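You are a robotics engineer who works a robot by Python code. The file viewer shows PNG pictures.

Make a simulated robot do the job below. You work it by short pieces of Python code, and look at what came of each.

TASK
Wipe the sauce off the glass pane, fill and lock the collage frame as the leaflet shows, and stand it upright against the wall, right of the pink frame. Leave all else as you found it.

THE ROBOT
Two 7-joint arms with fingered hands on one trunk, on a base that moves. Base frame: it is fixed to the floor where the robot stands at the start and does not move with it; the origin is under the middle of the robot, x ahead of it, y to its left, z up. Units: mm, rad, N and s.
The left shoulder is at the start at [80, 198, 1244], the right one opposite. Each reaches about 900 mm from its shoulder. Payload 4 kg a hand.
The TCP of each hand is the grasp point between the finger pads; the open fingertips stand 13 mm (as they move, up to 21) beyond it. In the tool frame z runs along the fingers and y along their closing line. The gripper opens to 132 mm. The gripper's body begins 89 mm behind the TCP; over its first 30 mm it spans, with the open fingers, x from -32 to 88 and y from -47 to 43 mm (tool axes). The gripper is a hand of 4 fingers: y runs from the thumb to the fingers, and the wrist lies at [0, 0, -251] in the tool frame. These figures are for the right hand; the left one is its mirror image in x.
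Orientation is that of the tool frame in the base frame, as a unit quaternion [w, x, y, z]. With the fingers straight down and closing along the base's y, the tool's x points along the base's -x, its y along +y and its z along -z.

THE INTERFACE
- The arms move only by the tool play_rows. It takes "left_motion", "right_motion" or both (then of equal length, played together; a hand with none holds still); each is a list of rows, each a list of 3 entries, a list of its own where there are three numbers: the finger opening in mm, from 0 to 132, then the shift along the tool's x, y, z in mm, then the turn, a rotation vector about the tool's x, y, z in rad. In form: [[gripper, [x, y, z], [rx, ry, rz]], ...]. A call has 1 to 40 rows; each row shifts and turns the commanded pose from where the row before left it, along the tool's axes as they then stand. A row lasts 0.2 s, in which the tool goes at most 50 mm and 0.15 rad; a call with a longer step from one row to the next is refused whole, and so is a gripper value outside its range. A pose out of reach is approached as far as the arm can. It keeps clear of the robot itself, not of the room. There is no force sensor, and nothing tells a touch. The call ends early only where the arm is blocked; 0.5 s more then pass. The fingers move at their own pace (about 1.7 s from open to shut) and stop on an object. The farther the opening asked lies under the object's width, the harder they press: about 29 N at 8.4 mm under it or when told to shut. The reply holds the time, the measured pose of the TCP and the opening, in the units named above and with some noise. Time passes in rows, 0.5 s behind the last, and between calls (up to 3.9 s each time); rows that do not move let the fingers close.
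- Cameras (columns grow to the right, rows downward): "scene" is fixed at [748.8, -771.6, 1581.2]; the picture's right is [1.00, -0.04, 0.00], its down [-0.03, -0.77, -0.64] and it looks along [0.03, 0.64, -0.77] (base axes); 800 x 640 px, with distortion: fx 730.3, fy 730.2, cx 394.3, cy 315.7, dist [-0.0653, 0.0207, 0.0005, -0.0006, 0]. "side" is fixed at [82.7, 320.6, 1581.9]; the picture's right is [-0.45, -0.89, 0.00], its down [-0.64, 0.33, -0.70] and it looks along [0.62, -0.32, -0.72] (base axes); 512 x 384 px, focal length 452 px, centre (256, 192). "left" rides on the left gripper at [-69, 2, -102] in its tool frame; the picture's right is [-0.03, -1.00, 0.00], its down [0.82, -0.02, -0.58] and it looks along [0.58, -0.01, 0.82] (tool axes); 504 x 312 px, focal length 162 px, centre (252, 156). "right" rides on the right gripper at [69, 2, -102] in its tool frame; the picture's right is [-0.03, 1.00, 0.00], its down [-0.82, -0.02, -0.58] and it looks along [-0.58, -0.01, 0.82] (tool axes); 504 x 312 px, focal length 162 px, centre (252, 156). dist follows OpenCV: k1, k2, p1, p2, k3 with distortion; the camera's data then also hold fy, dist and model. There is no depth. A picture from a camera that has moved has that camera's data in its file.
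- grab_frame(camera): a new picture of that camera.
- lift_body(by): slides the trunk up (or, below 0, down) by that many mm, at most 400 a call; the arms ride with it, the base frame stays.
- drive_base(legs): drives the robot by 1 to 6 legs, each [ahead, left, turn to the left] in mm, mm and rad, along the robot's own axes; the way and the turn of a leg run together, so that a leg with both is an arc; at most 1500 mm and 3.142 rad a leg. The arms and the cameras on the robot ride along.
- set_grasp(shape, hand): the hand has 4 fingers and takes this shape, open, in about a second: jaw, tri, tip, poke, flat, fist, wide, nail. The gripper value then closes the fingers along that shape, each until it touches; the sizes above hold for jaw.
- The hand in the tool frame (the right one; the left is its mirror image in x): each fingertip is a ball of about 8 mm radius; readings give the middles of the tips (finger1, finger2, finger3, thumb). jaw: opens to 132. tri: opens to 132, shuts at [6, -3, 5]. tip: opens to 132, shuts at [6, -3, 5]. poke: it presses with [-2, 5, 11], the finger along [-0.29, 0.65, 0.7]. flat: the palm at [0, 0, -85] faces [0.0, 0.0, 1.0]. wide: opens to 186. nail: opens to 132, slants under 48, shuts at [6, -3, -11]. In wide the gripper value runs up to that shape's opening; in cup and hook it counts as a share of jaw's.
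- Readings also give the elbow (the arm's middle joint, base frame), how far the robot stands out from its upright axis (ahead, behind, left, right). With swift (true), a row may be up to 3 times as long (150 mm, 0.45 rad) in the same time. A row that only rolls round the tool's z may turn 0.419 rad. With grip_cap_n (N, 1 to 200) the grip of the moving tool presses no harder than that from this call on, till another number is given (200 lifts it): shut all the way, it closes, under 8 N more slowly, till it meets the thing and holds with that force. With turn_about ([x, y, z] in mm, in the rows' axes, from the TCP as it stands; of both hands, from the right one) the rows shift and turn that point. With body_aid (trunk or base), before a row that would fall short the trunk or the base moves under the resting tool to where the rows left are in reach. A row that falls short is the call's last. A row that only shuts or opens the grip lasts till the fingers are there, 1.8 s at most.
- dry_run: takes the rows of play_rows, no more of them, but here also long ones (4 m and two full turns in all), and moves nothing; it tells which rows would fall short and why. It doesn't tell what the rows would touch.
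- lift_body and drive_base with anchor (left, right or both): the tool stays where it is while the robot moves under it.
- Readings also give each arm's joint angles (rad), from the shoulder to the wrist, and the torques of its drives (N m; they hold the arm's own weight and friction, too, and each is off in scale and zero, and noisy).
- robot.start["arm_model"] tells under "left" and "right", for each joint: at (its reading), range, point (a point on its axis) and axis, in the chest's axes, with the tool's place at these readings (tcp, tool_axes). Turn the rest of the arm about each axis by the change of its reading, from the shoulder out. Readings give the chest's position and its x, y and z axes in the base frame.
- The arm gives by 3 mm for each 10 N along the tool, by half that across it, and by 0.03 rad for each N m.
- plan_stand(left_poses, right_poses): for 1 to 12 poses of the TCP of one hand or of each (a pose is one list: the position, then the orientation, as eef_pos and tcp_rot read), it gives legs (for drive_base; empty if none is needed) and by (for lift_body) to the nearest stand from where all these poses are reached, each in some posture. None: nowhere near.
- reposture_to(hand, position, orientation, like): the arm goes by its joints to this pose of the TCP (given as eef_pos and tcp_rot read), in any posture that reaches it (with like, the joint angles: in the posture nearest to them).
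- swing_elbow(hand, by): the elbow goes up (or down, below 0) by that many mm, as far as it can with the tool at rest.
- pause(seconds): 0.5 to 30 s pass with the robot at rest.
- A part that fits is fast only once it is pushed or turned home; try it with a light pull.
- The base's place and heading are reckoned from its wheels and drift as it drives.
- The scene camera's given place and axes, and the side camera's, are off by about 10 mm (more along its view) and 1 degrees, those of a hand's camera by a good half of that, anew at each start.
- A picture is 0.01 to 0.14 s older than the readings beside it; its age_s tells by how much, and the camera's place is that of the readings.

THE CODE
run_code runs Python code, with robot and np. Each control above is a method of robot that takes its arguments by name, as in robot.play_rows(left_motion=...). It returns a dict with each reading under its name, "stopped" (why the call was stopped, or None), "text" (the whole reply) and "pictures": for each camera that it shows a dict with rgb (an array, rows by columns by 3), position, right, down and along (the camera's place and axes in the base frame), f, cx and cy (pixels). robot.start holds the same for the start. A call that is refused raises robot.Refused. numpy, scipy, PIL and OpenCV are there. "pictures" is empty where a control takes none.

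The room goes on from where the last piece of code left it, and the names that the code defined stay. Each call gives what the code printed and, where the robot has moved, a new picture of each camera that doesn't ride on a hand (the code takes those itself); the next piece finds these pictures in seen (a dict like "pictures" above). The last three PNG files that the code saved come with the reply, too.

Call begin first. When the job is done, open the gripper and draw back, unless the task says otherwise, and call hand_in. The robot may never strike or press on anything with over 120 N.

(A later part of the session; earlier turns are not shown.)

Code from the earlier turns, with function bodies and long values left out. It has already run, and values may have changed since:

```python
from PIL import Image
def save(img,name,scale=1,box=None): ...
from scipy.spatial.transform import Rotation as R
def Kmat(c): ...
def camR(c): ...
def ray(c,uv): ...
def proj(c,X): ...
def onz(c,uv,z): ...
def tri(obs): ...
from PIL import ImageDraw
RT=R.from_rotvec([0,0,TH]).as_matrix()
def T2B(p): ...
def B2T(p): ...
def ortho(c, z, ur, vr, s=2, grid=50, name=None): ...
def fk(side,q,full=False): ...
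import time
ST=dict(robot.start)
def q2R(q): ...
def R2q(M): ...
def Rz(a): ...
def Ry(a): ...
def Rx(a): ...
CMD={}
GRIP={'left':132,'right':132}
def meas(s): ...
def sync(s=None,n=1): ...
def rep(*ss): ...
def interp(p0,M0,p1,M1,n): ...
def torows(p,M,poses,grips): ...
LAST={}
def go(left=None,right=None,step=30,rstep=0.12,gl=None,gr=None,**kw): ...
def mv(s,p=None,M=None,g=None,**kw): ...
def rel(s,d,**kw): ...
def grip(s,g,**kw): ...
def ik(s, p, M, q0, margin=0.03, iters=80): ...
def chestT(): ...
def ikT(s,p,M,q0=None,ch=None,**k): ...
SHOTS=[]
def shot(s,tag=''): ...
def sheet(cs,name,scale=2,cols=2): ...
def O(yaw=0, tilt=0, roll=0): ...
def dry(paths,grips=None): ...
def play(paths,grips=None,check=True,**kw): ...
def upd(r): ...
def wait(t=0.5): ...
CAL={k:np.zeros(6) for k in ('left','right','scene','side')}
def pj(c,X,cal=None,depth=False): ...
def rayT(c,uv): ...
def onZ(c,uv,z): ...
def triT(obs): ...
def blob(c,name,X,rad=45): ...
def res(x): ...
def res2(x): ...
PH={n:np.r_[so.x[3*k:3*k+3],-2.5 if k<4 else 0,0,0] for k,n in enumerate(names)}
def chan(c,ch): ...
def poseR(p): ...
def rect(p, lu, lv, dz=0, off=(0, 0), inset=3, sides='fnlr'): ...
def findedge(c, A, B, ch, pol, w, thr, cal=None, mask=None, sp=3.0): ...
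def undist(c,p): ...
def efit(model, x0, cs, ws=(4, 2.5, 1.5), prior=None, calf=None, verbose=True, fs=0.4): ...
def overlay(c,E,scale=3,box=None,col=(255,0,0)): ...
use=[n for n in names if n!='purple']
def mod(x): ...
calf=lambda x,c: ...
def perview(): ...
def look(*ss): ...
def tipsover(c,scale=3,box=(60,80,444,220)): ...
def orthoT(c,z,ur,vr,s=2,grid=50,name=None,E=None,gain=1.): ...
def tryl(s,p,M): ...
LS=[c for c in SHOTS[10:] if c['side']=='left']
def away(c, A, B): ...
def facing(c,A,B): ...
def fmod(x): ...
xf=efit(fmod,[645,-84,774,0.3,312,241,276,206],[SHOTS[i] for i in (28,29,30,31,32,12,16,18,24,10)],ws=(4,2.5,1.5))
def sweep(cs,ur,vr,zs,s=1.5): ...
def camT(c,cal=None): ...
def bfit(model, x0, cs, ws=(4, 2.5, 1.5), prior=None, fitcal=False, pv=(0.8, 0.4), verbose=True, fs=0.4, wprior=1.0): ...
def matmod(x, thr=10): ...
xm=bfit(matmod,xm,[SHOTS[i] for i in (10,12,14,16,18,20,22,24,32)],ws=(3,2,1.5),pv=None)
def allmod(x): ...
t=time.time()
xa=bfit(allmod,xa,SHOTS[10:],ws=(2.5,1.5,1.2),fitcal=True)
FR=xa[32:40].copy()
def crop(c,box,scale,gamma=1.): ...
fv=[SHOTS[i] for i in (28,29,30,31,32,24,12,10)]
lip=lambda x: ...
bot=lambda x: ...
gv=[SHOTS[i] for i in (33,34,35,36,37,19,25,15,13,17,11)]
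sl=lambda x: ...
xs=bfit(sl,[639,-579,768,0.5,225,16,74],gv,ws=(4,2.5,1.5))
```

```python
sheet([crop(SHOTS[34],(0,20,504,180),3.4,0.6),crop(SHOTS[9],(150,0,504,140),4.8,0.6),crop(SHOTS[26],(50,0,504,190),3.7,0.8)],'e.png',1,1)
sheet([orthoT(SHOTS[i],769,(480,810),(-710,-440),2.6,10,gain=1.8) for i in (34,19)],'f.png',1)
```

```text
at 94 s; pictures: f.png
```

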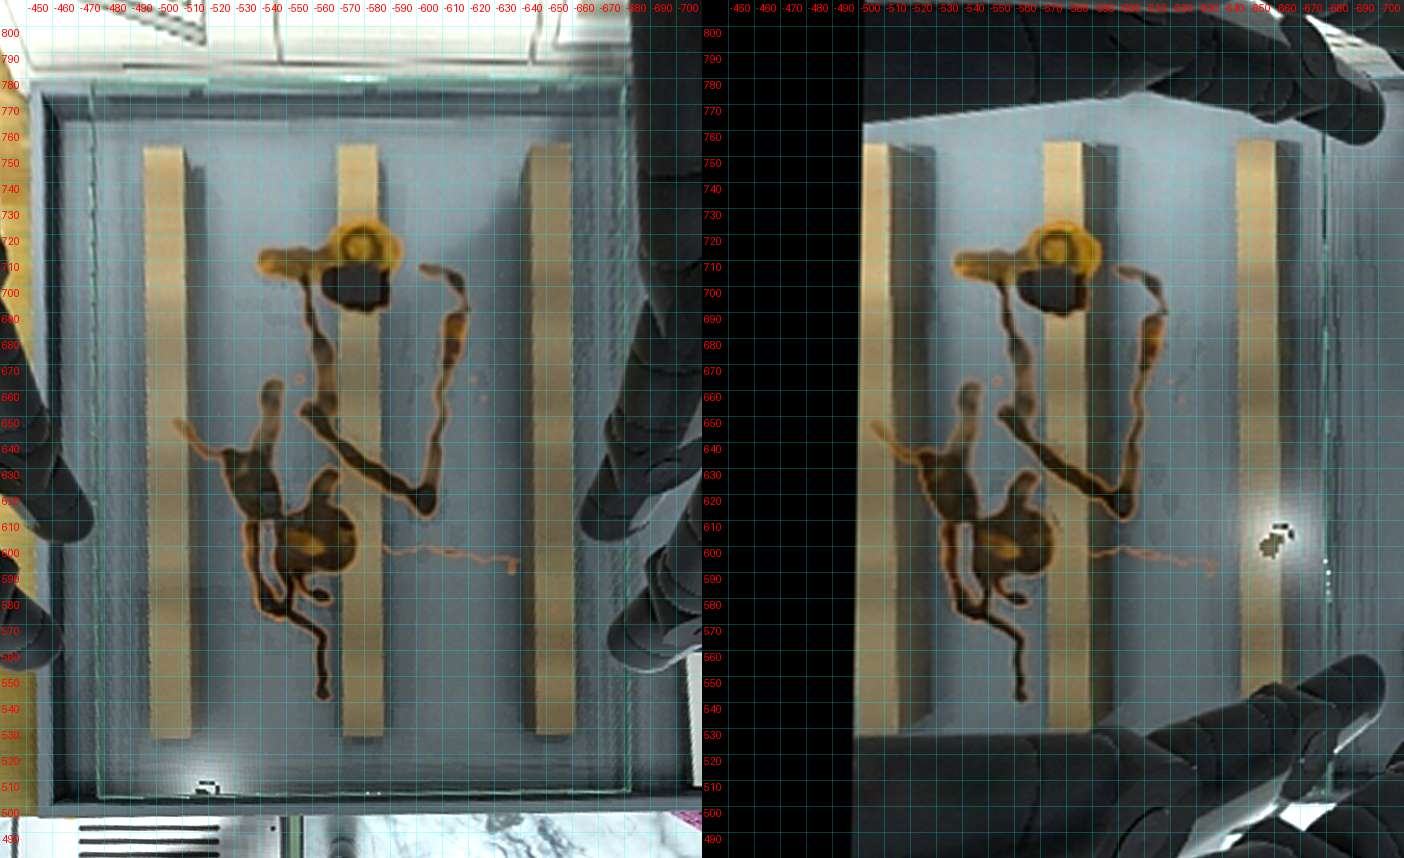

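View /workdir/runs/start0/e.png

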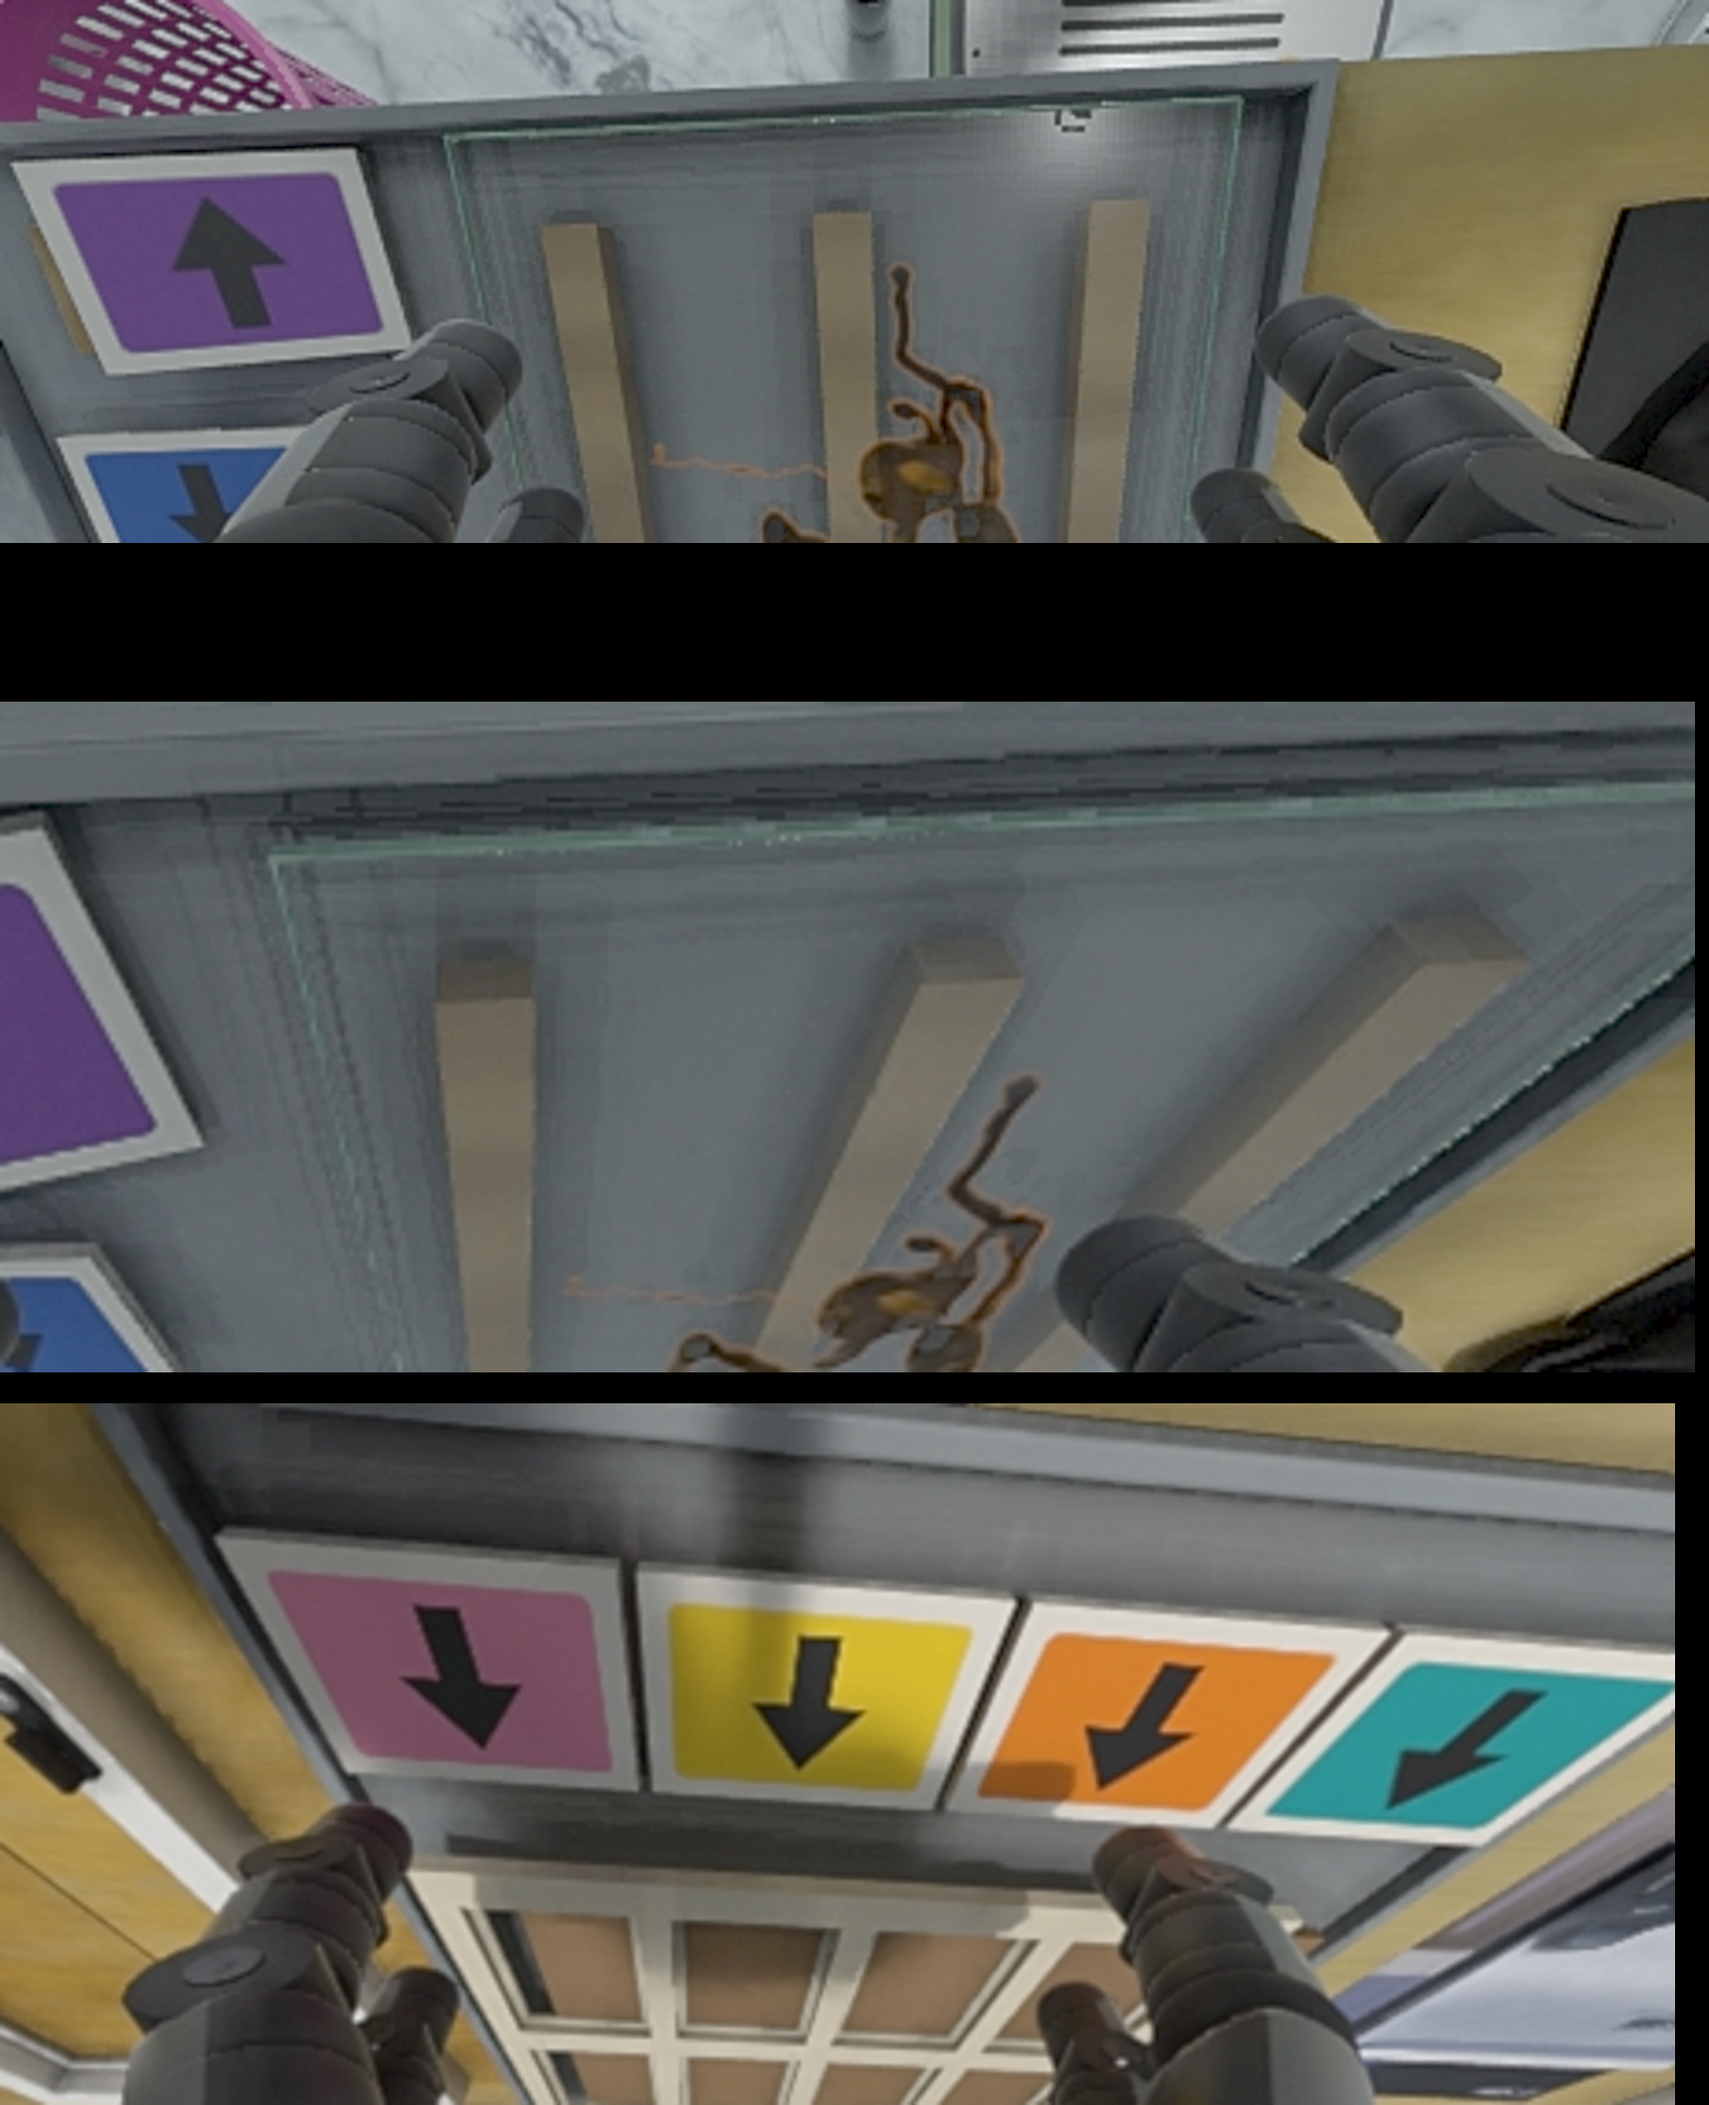

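```python
tr=lambda x:[(a,b,'gray',1,4) for a,b in rect(x[:4],x[4],x[5],sides='nlr')]+[(a,b,'rb',1,6,away) for a,b in rect(x[:4],x[4]+2*x[6],x[5]+2*x[6],sides='l')]
tr=lambda x:[(a,b,'gray',1,4) for a,b in rect(x[:4],x[4],x[5],sides='fnlr')]
print(triT([(SHOTS[34],(1315/3.4,20+87/3.4)),(SHOTS[36],((1672-1208)/1.2,(940-748)/1.2))]))
xt=bfit(tr,[642,-648,763,0.5,276,380],[SHOTS[i] for i in (33,34,35,36,37,19,25)],ws=(4,2.5,1.5),pv=None);print('tray',xt,LAST['sd'])
n0=len(SHOTS)
mv('left',[620,60,870],O(-90))
mv('right',[620,-560,870],O(0))
tryl('right',[620,-310,860],O(0,15))
tryl('right',[620,-310,860],O(90,0))
tryl('right',[620,-310,860],O(-60,0))
sheet([crop(c,(0,0,504,312),1.8,0.5) for c in SHOTS[n0:]]+[overlay(SHOTS[34],tr(xt),1.8)],'a.png',1,2)
sheet([orthoT(c,775,(500,740),(-400,-200),2.5,20,gain=3.5) for c in SHOTS[n0:]],'b.png',1,3)
```

```text
(array([ 508.46, -472.99,  777.5 ]), [6.2, 6.2])
w 4 n 1093 med 0.34
w 2.5 n 1228 med 0.32
w 1.5 n 1251 med 0.24
tray [ 642.83 -648.34  763.91    0.77  278.93  387.2 ] [0.07 0.06 0.14 0.03 0.24 0.25]
at 111 s; pictures: scene, side, a.png, b.png
```

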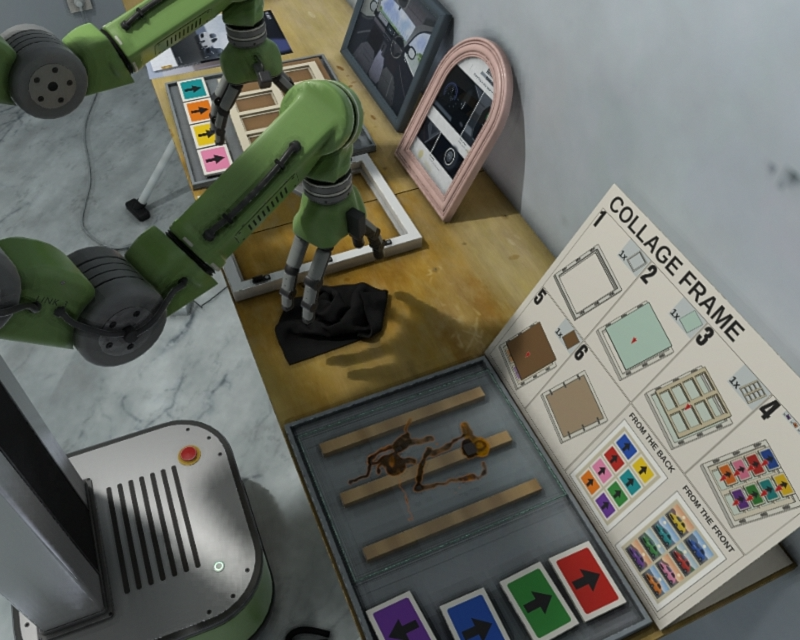

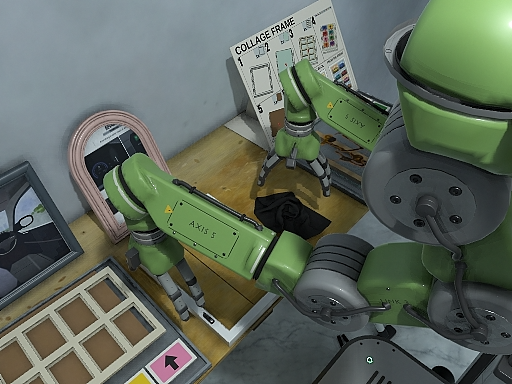

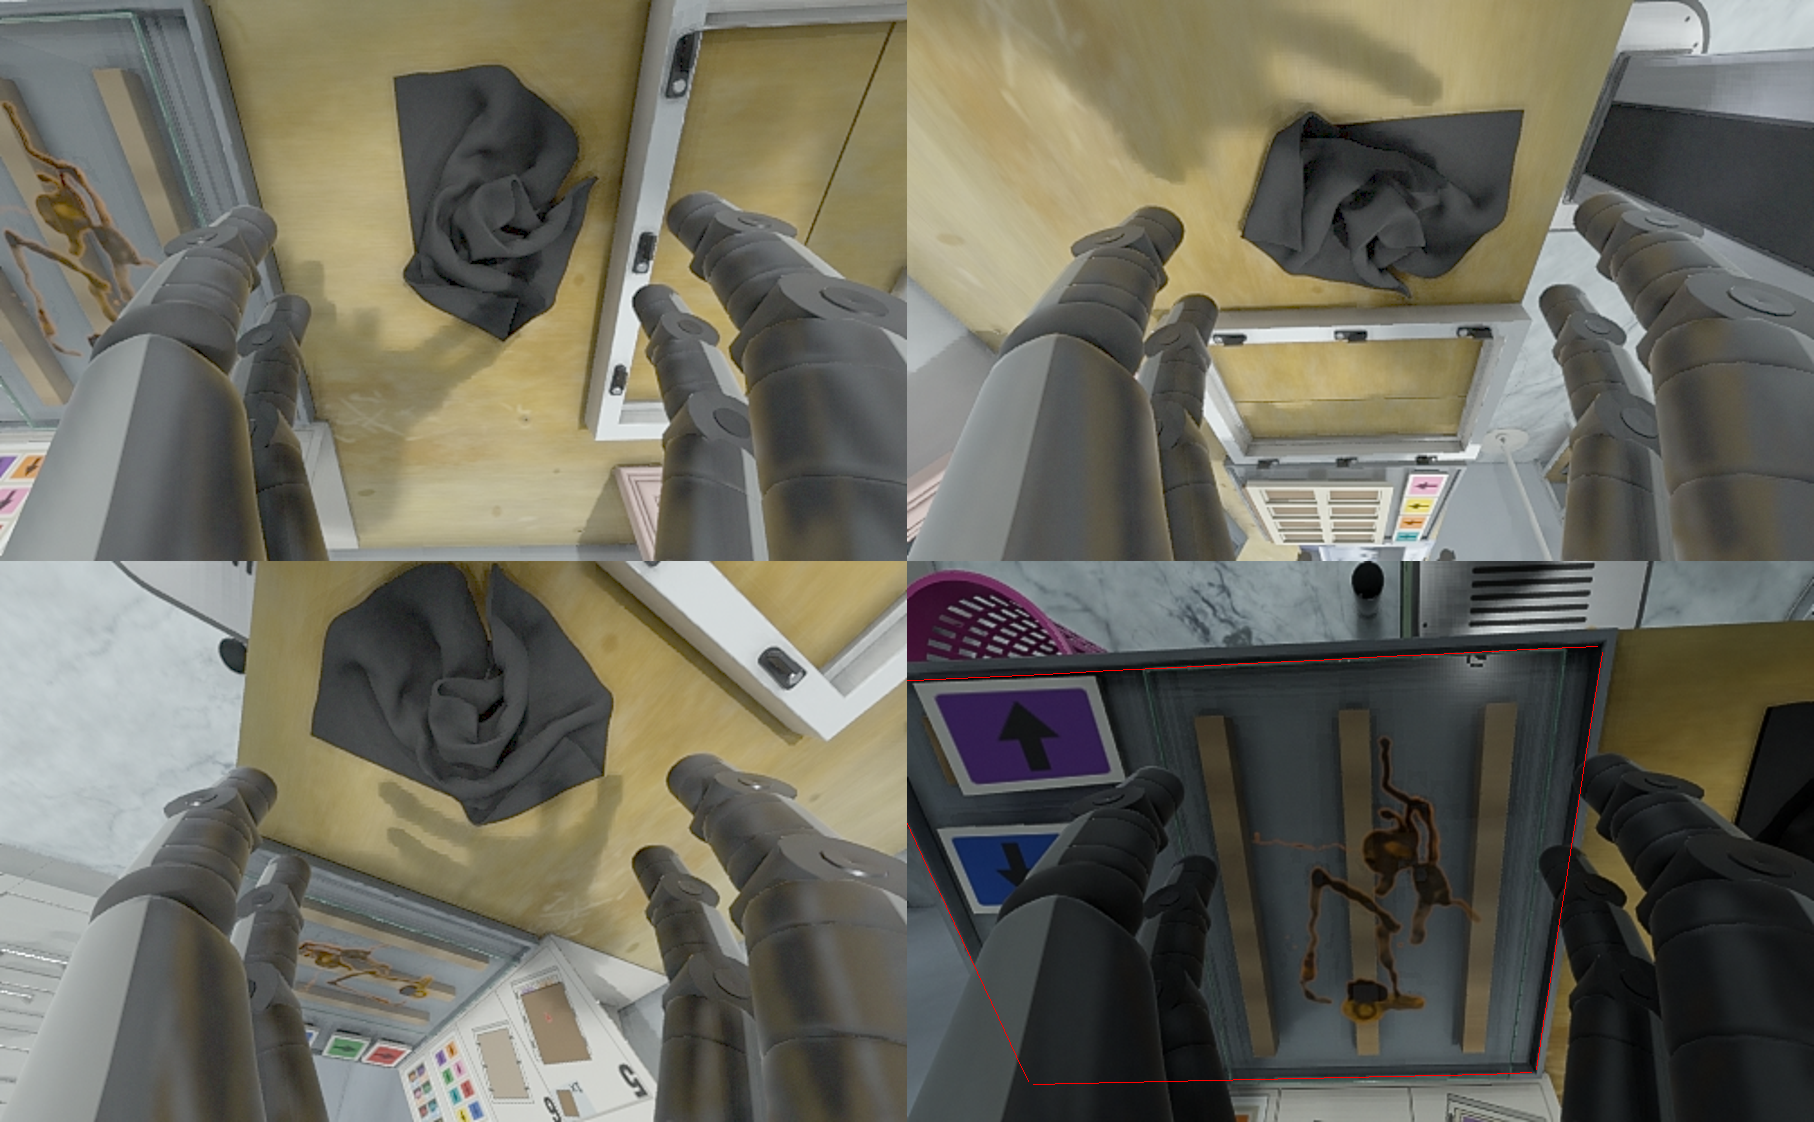

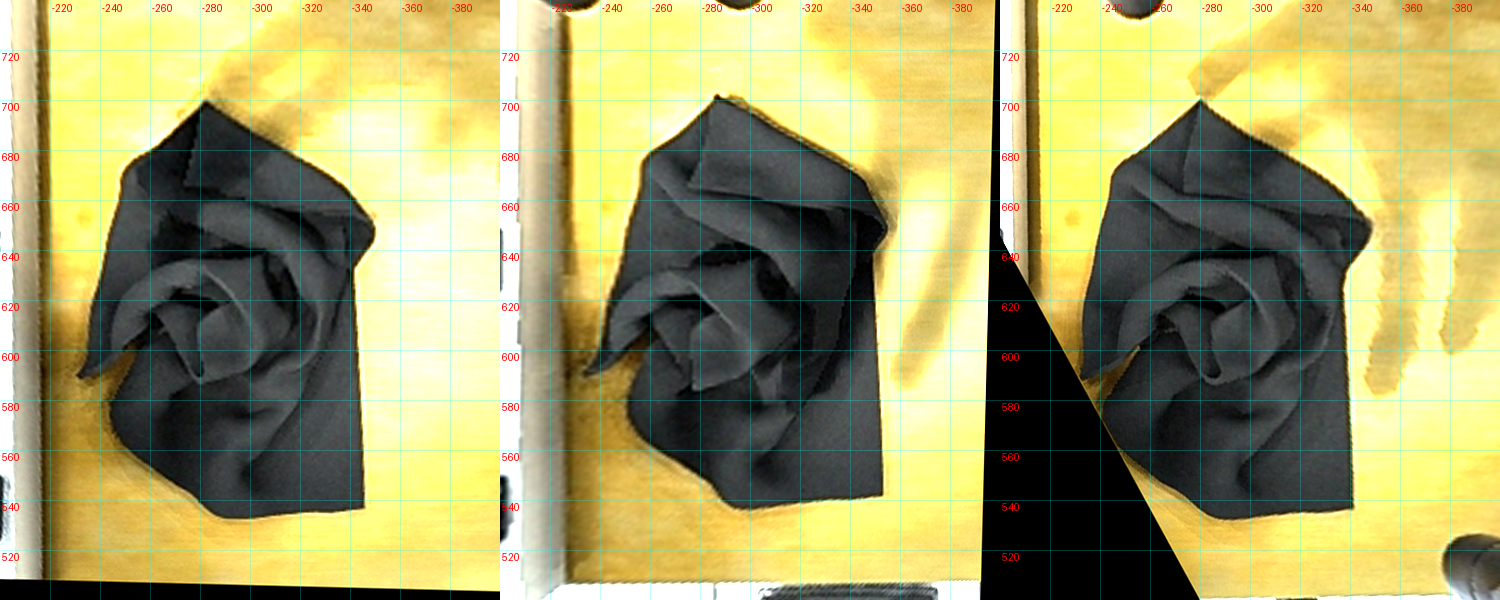

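```python
go(left=([650,-20,830],O(-90)),right=([620,-400,830],O(90)),gl=20,gr=20)
go(left=([650,-20,772],O(-90)),right=([620,-400,772],O(90)),step=15,gl=20,gr=20)
wait(1.0)
print(ST['left_fingertips'],ST['right_fingertips'])
for z in np.arange(770,759,-1.5):
    go(left=[650,-20,z],right=[620,-400,z])
    print(z,meas('left')[0],meas('right')[0],np.array(ST['left_joint torques'])[1:4],np.array(ST['right_joint torques'])[1:4],np.array(ST['right_fingertips'])[:,2])
    if min(meas(s)[0][2]-z for s in GRIP)>3.5: break
look();
go(left=[650,-20,800],right=[620,-400,800],step=15);rep()
sheet(SHOTS[-2:],'a.png',1.8)
```

```text
[[-17.5, 17.7, 4.9], [18.7, 18.0, 4.7], [18.0, -17.7, 6.4], [-18.0, -17.9, 5.0]] [[18.1, 17.3, 4.5], [-18.2, 17.7, 4.6], [-17.8, -17.4, 5.5], [19.1, -17.7, 5.4]]
770.0 [651.26 -17.66 769.5 ] [ 618.44 -400.8   769.3 ] [11.36 15.28  4.68] [ 7.55 11.46  7.33] [4.5 4.6 5.5 5.4]
768.5 [650.65 -17.87 768.5 ] [ 618.96 -402.59  766.6 ] [10.05 15.32  4.87] [ 7.24 11.84  7.74] [4.5 4.6 5.5 5.4]
767.0 [648.86 -17.53 766.5 ] [ 618.42 -399.41  765.5 ] [11.01 14.94  4.84] [ 7.38 11.49  7.45] [4.5 4.6 5.5 5.4]
765.5 [649.5  -18.09 766.1 ] [ 620.14 -401.1   764.2 ] [11.64 15.05  4.57] [ 6.89 11.32  7.17] [4.5 4.6 5.5 5.4]
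764.0 [650.34 -16.69 764.6 ] [ 619.76 -401.28  764.  ] [11.03 14.38  4.39] [6.57 9.96 6.21] [4.5 4.6 5.5 5.4]
762.5 [650.28 -16.56 764.3 ] [ 619.66 -401.25  764.  ] [ 9.1  12.19  3.46] [5.71 9.25 5.42] [4.5 4.6 5.5 5.4]
761.0 [649.93 -16.64 764.1 ] [ 619.79 -401.19  764.2 ] [ 7.91 10.94  3.14] [5.04 7.55 4.52] [4.5 4.6 5.5 5.4]
759.5 [649.62 -17.49 764.4 ] [ 619.79 -401.19  764.1 ] [ 6.61 10.79  2.64] [4.05 7.54 4.32] [4.5 4.6 5.5 5.4]
left p [649.96 -17.72 800.4 ] err [-0.04  2.28  0.4 ] rerr [-0.09 -0.07 -0.09] open 19.1 q [ 0.07 -0.42  1.18  0.91  0.69 -2.05  0.61]
right p [ 620.8  -400.18  799.6 ] err [ 0.8  -0.18 -0.4 ] rerr [-0.06 -0.32  0.26] open 22.1 q [-0.11 -0.44  0.97  1.23  2.37  2.19 -0.66]
at 124 s; pictures: scene, side, a.png
```

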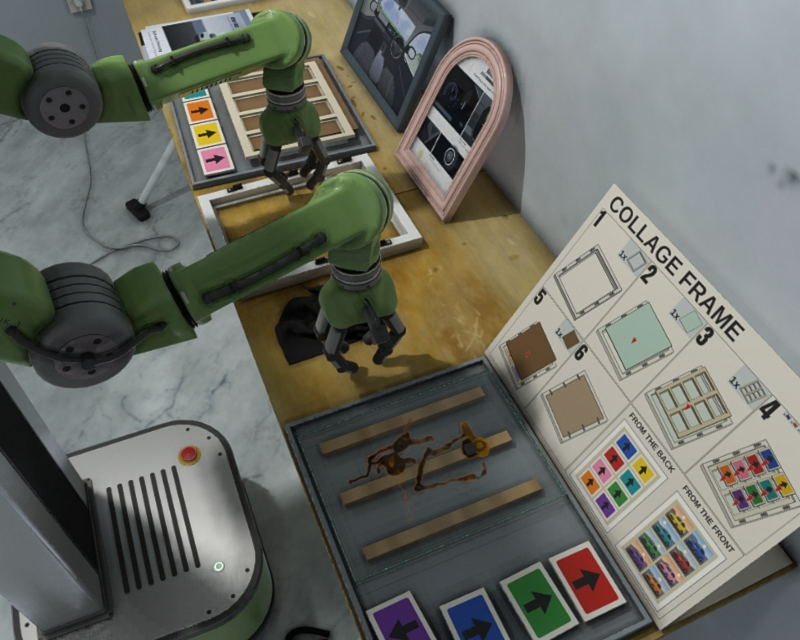

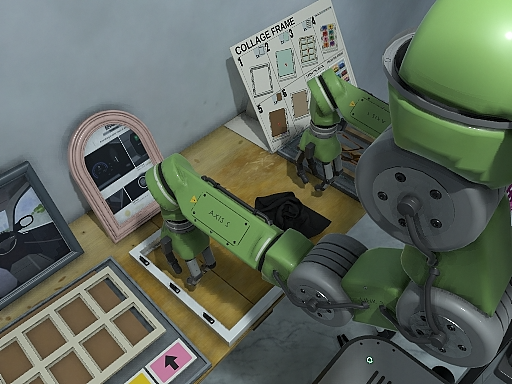

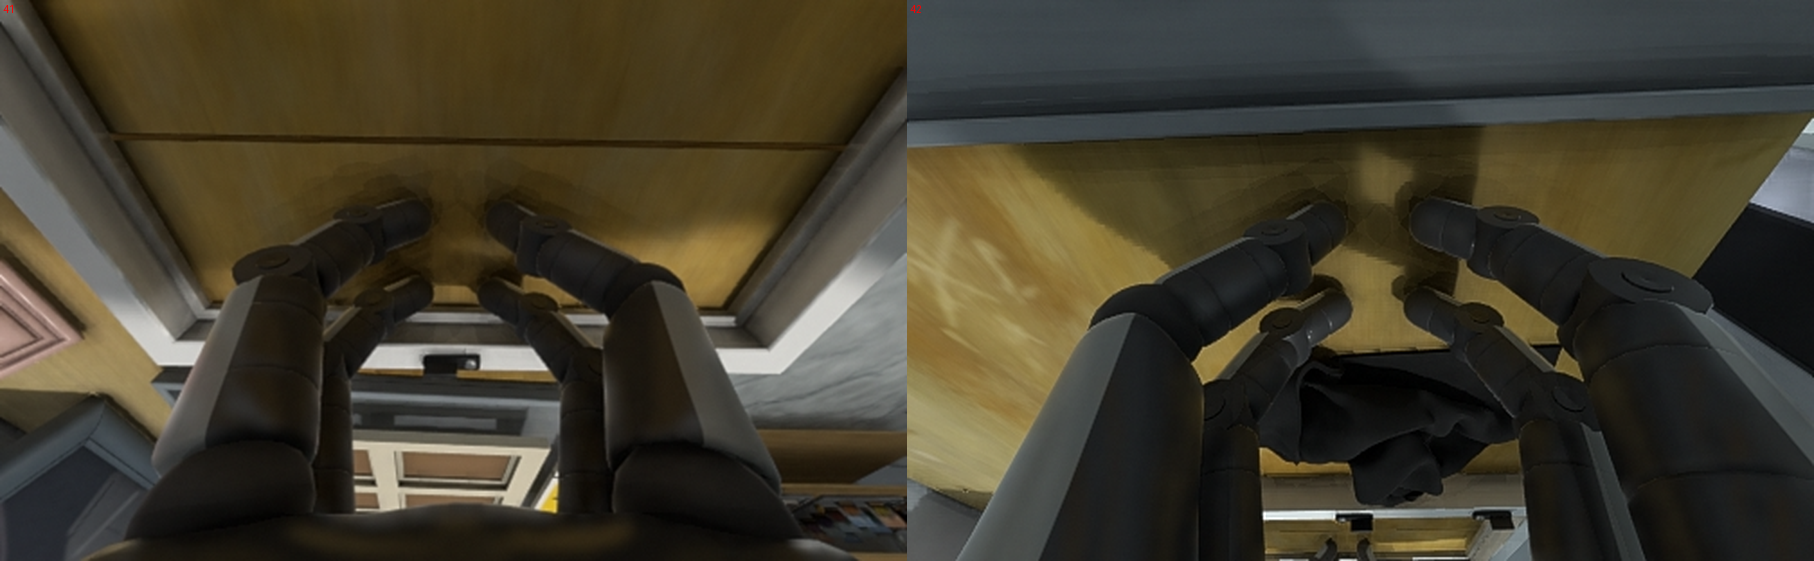

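```python
def shape(s,sh):
    r=upd(robot.set_grasp(shape=sh,hand=s));GRIP[s]=186 if sh=='wide' else 132;return r
def rebias(s,k=0.5):
    p,M=meas(s);c=CMD[s]
    CMD[s]=(c[0]+k*(p-c[0]),R.from_rotvec(k*R.from_matrix(M@c[1].T).as_rotvec()).as_matrix()@c[1])
go(left=([680,-120,900],O(-180)),right=([660,-400,880],O(90,-35)),gl=132,gr=132)
ims=[]
mv('left',[680,-130,900],O(-90))
for sh,gs in (('jaw',(132,90,56,0)),('tip',(132,56)),('poke',(132,)),('flat',(132,)),('nail',(56,)),('wide',(186,130)),('fist',(132,))):
    shape('left',sh)
    for g in gs:
        if g!=GRIP['left']: grip('left',g)
        c=look('right')[0];print(sh,g,ST['left_opening'],ST['left_fingertips'])
        im=Image.fromarray(crop(c,(150,120,360,312),2,0.7));ImageDraw.Draw(im).text((5,5),f'{sh} {g}',fill=(255,0,0));ims.append(np.array(im))
shape('left','jaw')
sheet(ims,'a.png',1,4)
```

```text
jaw 132 131.5 [[-18.0, 74.2, 5.6], [17.6, 74.0, 4.7], [17.8, -73.9, 5.2], [-18.2, -73.8, 5.9]]
jaw 90 87.8 [[-17.6, 53.2, 5.2], [18.5, 52.8, 5.0], [18.7, -53.1, 5.5], [-18.4, -53.3, 4.7]]
jaw 56 54.8 [[-17.7, 36.6, 6.1], [18.7, 36.3, 4.2], [18.0, -35.7, 4.5], [-17.6, -36.1, 5.6]]
jaw 0 0.0 [[-18.5, 5.7, 4.9], [18.2, 3.8, 4.7], [18.0, -5.0, 4.4], [-17.7, -3.0, 4.7]]
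tip 132 131.7 [[-17.5, 73.7, 4.9], [19.1, 73.8, 5.4], [17.7, -72.6, 5.3], [-18.1, -74.3, 4.6]]
tip 56 55.7 [[-18.0, 35.6, 4.9], [18.1, 35.6, 4.2], [17.7, -35.7, 4.7], [-18.2, -36.8, 5.0]]
poke 132 0.1 [[-18.4, 10.7, -33.0], [18.3, 10.9, -33.1], [18.0, -11.7, -32.6], [-0.3, -0.2, 5.8]]
flat 132 0.1 [[-18.5, 20.7, 15.6], [18.0, 8.9, 14.1], [18.0, -8.5, 14.1], [-8.1, 22.6, 1.3]]
nail 56 55.5 [[-17.4, 36.5, -5.6], [17.5, 36.3, -5.1], [17.8, -36.5, -5.8], [-19.1, -35.9, -6.0]]
wide 186 186.0 [[-17.6, 102.6, -13.1], [17.2, 102.9, -13.3], [18.6, -102.3, -11.9], [-18.6, -101.0, -14.4]]
wide 130 130.4 [[-18.5, 73.3, 5.4], [17.9, 72.4, 4.6], [18.7, -72.2, 5.0], [-18.5, -72.8, 5.2]]
fist 132 0.0 [[-18.0, -1.5, 6.6], [18.2, 5.7, -18.9], [18.4, -6.5, -19.1], [-18.3, -6.8, -0.2]]
at 158 s; pictures: scene, side, a.png
```

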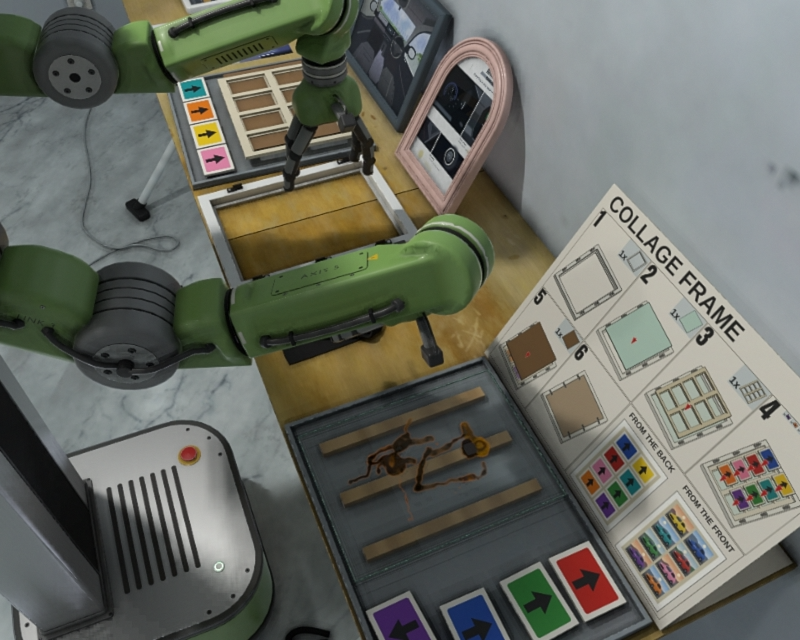

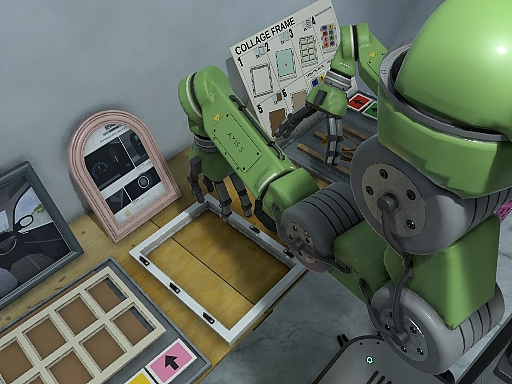

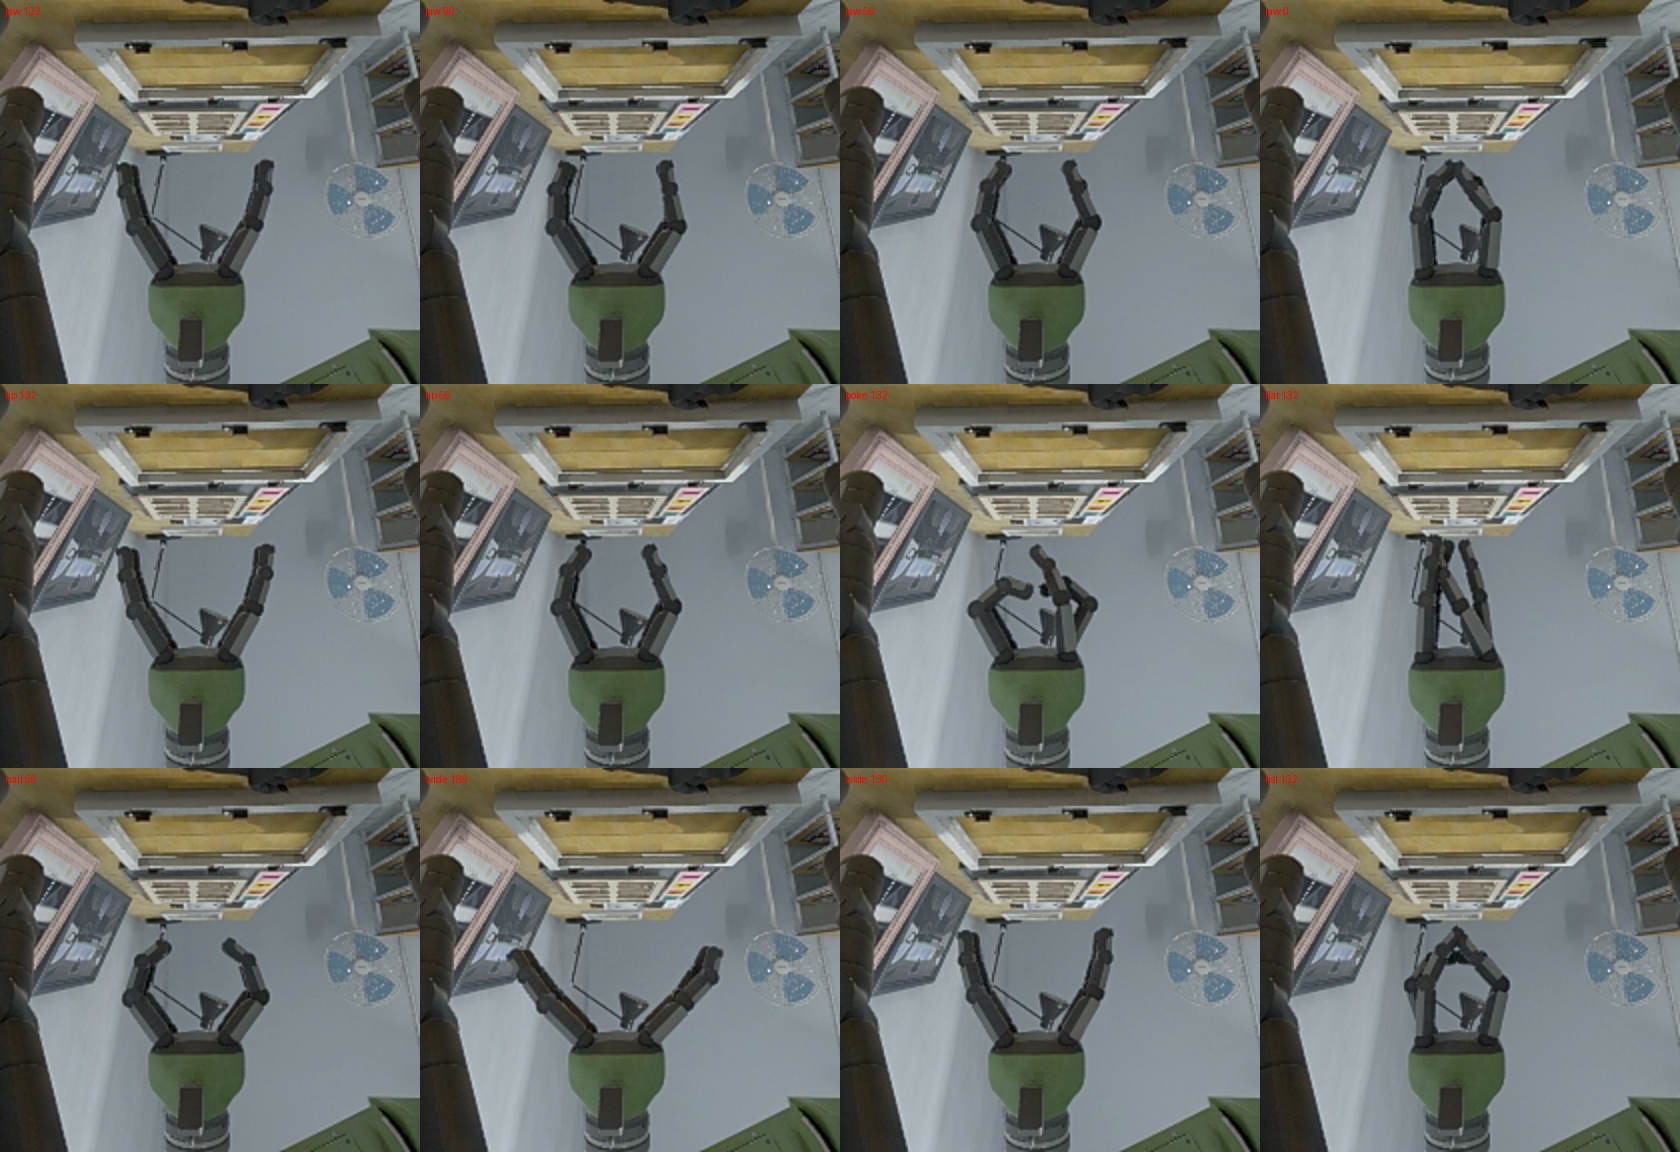

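```python
for s in GRIP: rebias(s,0.7)
mv('left',[650,-40,880],O(-90))
mv('right',[612,-287,840],O(90),g=85)
mv('right',[612,-287,773],step=15)
a=look('right')[0]
grip('right',0);wait(0.5);print(ST['right_opening'],ST['right_fingertips'])
b=look('right')[0]
mv('right',[612,-287,900],step=12)
mv('left',[630,-60,860],O(90-180,-0))
c=look('right')[0];rep()
sheet([crop(x_,(0,0,504,312),1.7,0.55) for x_ in (a,b,c)],'a.png',1,2)
```

```text
56.0 [[18.5, 34.7, 5.0], [-18.0, 33.8, 5.5], [-17.2, -35.4, 4.5], [18.3, -37.4, 5.4]]
left p [630.43 -60.08 859.4 ] err [ 0.43 -0.08 -0.6 ] rerr [-0.28 -0.2   0.16] open 130.9 q [-0.04 -0.62  1.49  0.93  0.81 -2.25  0.85]
right p [ 611.32 -286.08  898.8 ] err [-0.68  0.92 -1.2 ] rerr [0.09 0.07 0.07] open 1.4 q [-0.42 -0.44  1.32  1.11  2.07  2.61 -0.65]
at 170 s; pictures: scene, side, a.png
```

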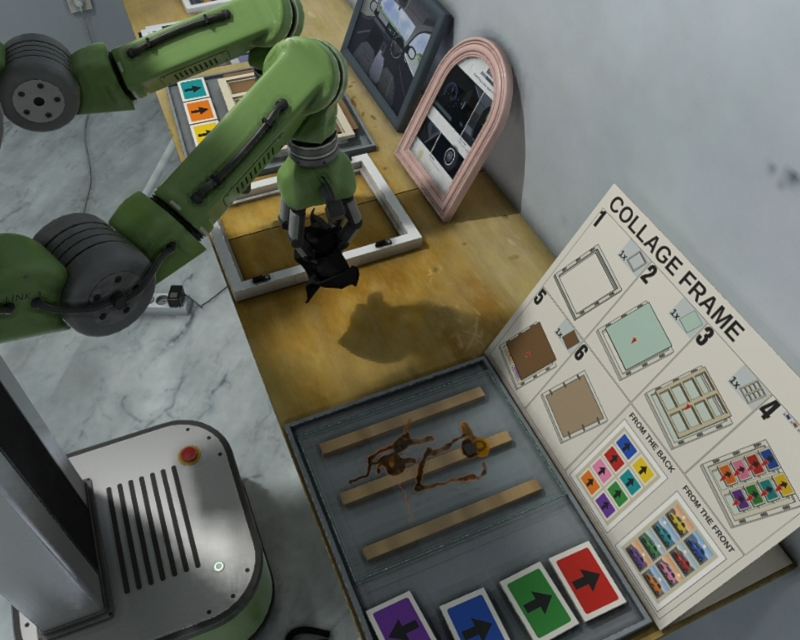

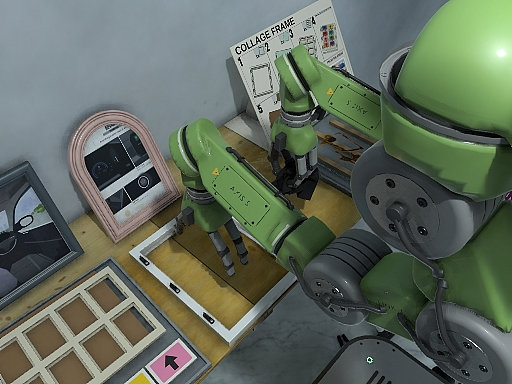

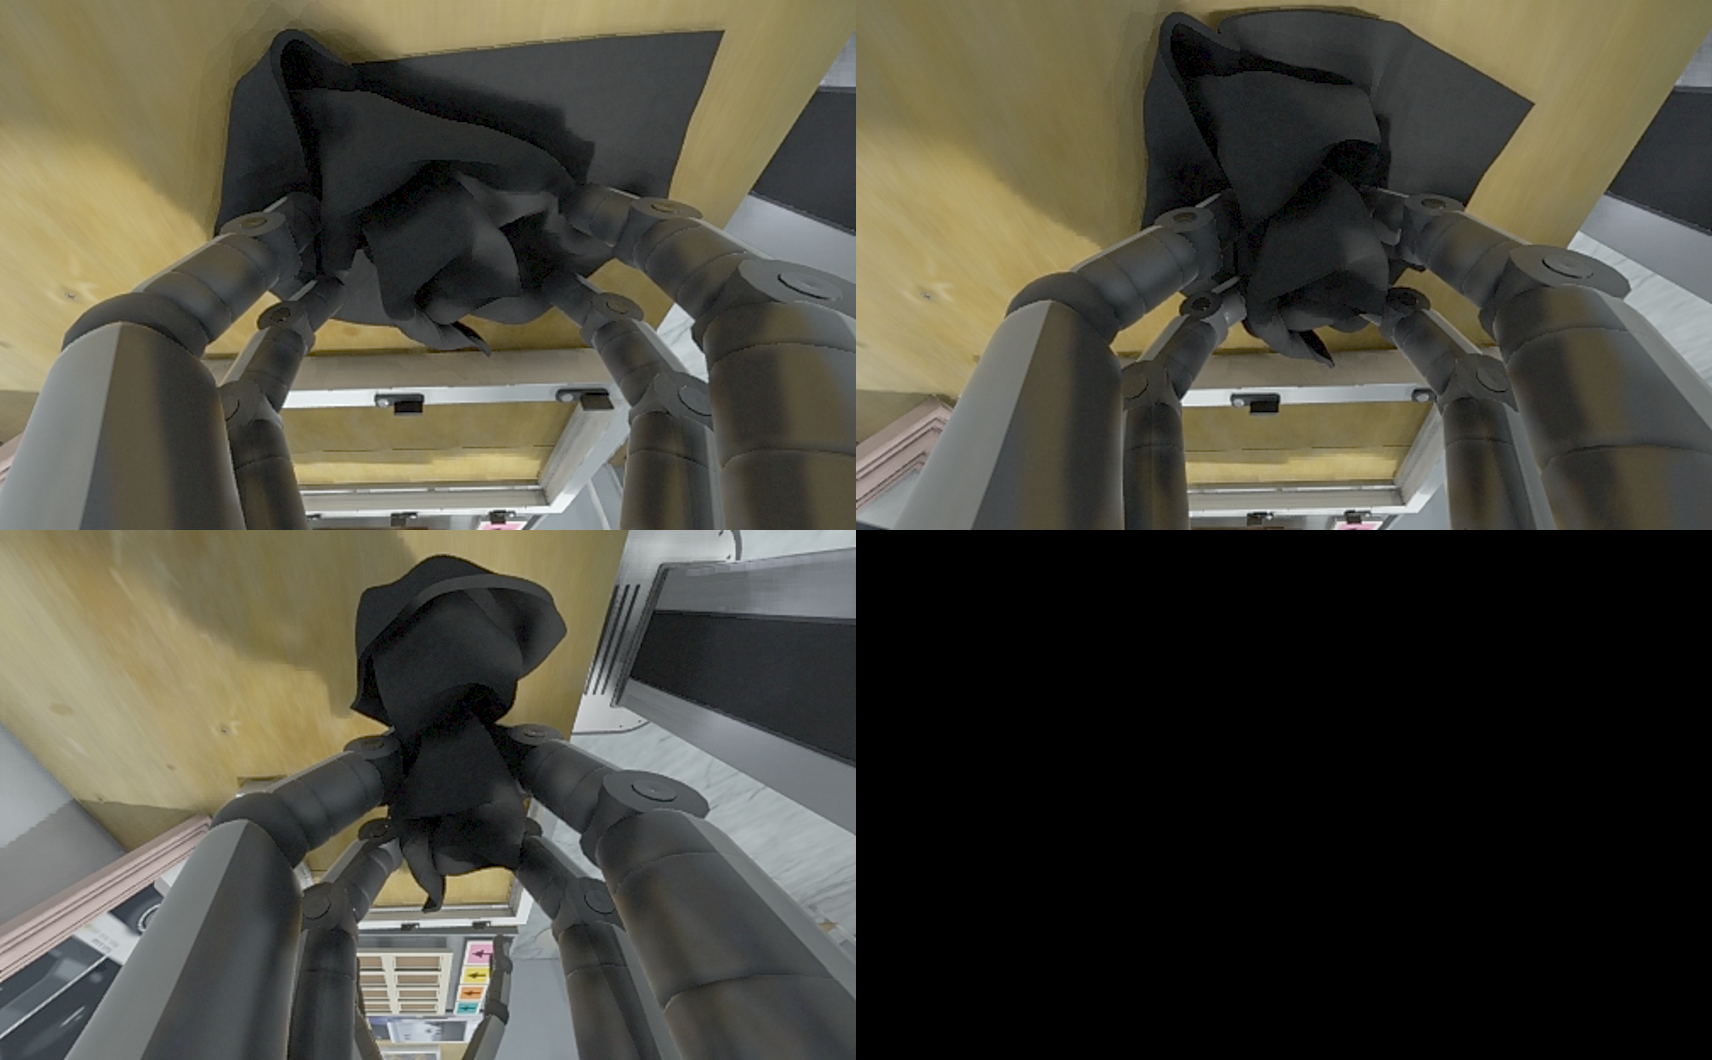

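```python
def torows(p,M,poses,grips):
    rows=[]
    for (p1,M1),g in zip(poses,grips):
        rows.append([float(g),[round(float(x),4)+0. for x in M.T@(p1-p)],[round(float(x),7)+0. for x in R.from_matrix(M.T@M1).as_rotvec()]]);p,M=p1,M1
    return rows
def grip(s,g,settle=True,**kw):
    play({s:[CMD[s]]},{s:[g]},check=False,**kw)
    for i in range(10 if settle else 0):
        o=ST[s+'_opening'];wait(0.5)
        if abs(o-ST[s+'_opening'])<0.5: break
    return ST[s+'_opening']
mv('right',[640,-640,890],O(90))
shape('left','wide')
ML=O(-90,-52)
tipL=lambda u,v,z,M,t:np.array([u,v,z])-M@np.array(t)
mv('left',[640,-250,880],O(-90,-30))
pL=tipL(643,-499,770+8+30,ML,[18,0,-13]);print(pL)
mv('left',pL+[0,50,30],ML)
mv('left',pL)
a,b=look();rep();print(ST['left_fingertips'],ST['chest position'])
sheet([crop(x_,(0,0,504,312),1.7,0.6) for x_ in (a,b)],'a.png',1,2)
```

```text
[ 643.   -520.33  814.18]
left p [ 645.03 -520.55  817.1 ] err [ 2.03 -0.22  2.92] rerr [ 0.18 -0.09  0.13] open 185.4 q [-0.64  0.09  0.81  0.55  1.17 -1.16  0.64]
right p [ 640.84 -640.26  889.4 ] err [ 0.84 -0.26 -0.6 ] rerr [0.19 0.13 0.07] open 1.4 q [ 0.5  -0.28  1.35  0.81  2.23  2.41 -1.41]
[[-17.4, 101.9, -13.3], [19.1, 103.1, -13.8], [17.4, -102.9, -13.7], [-17.7, -100.8, -14.0]] [263.1, -163.1, 1293.2]
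at 182 s; pictures: scene, side, a.png
```

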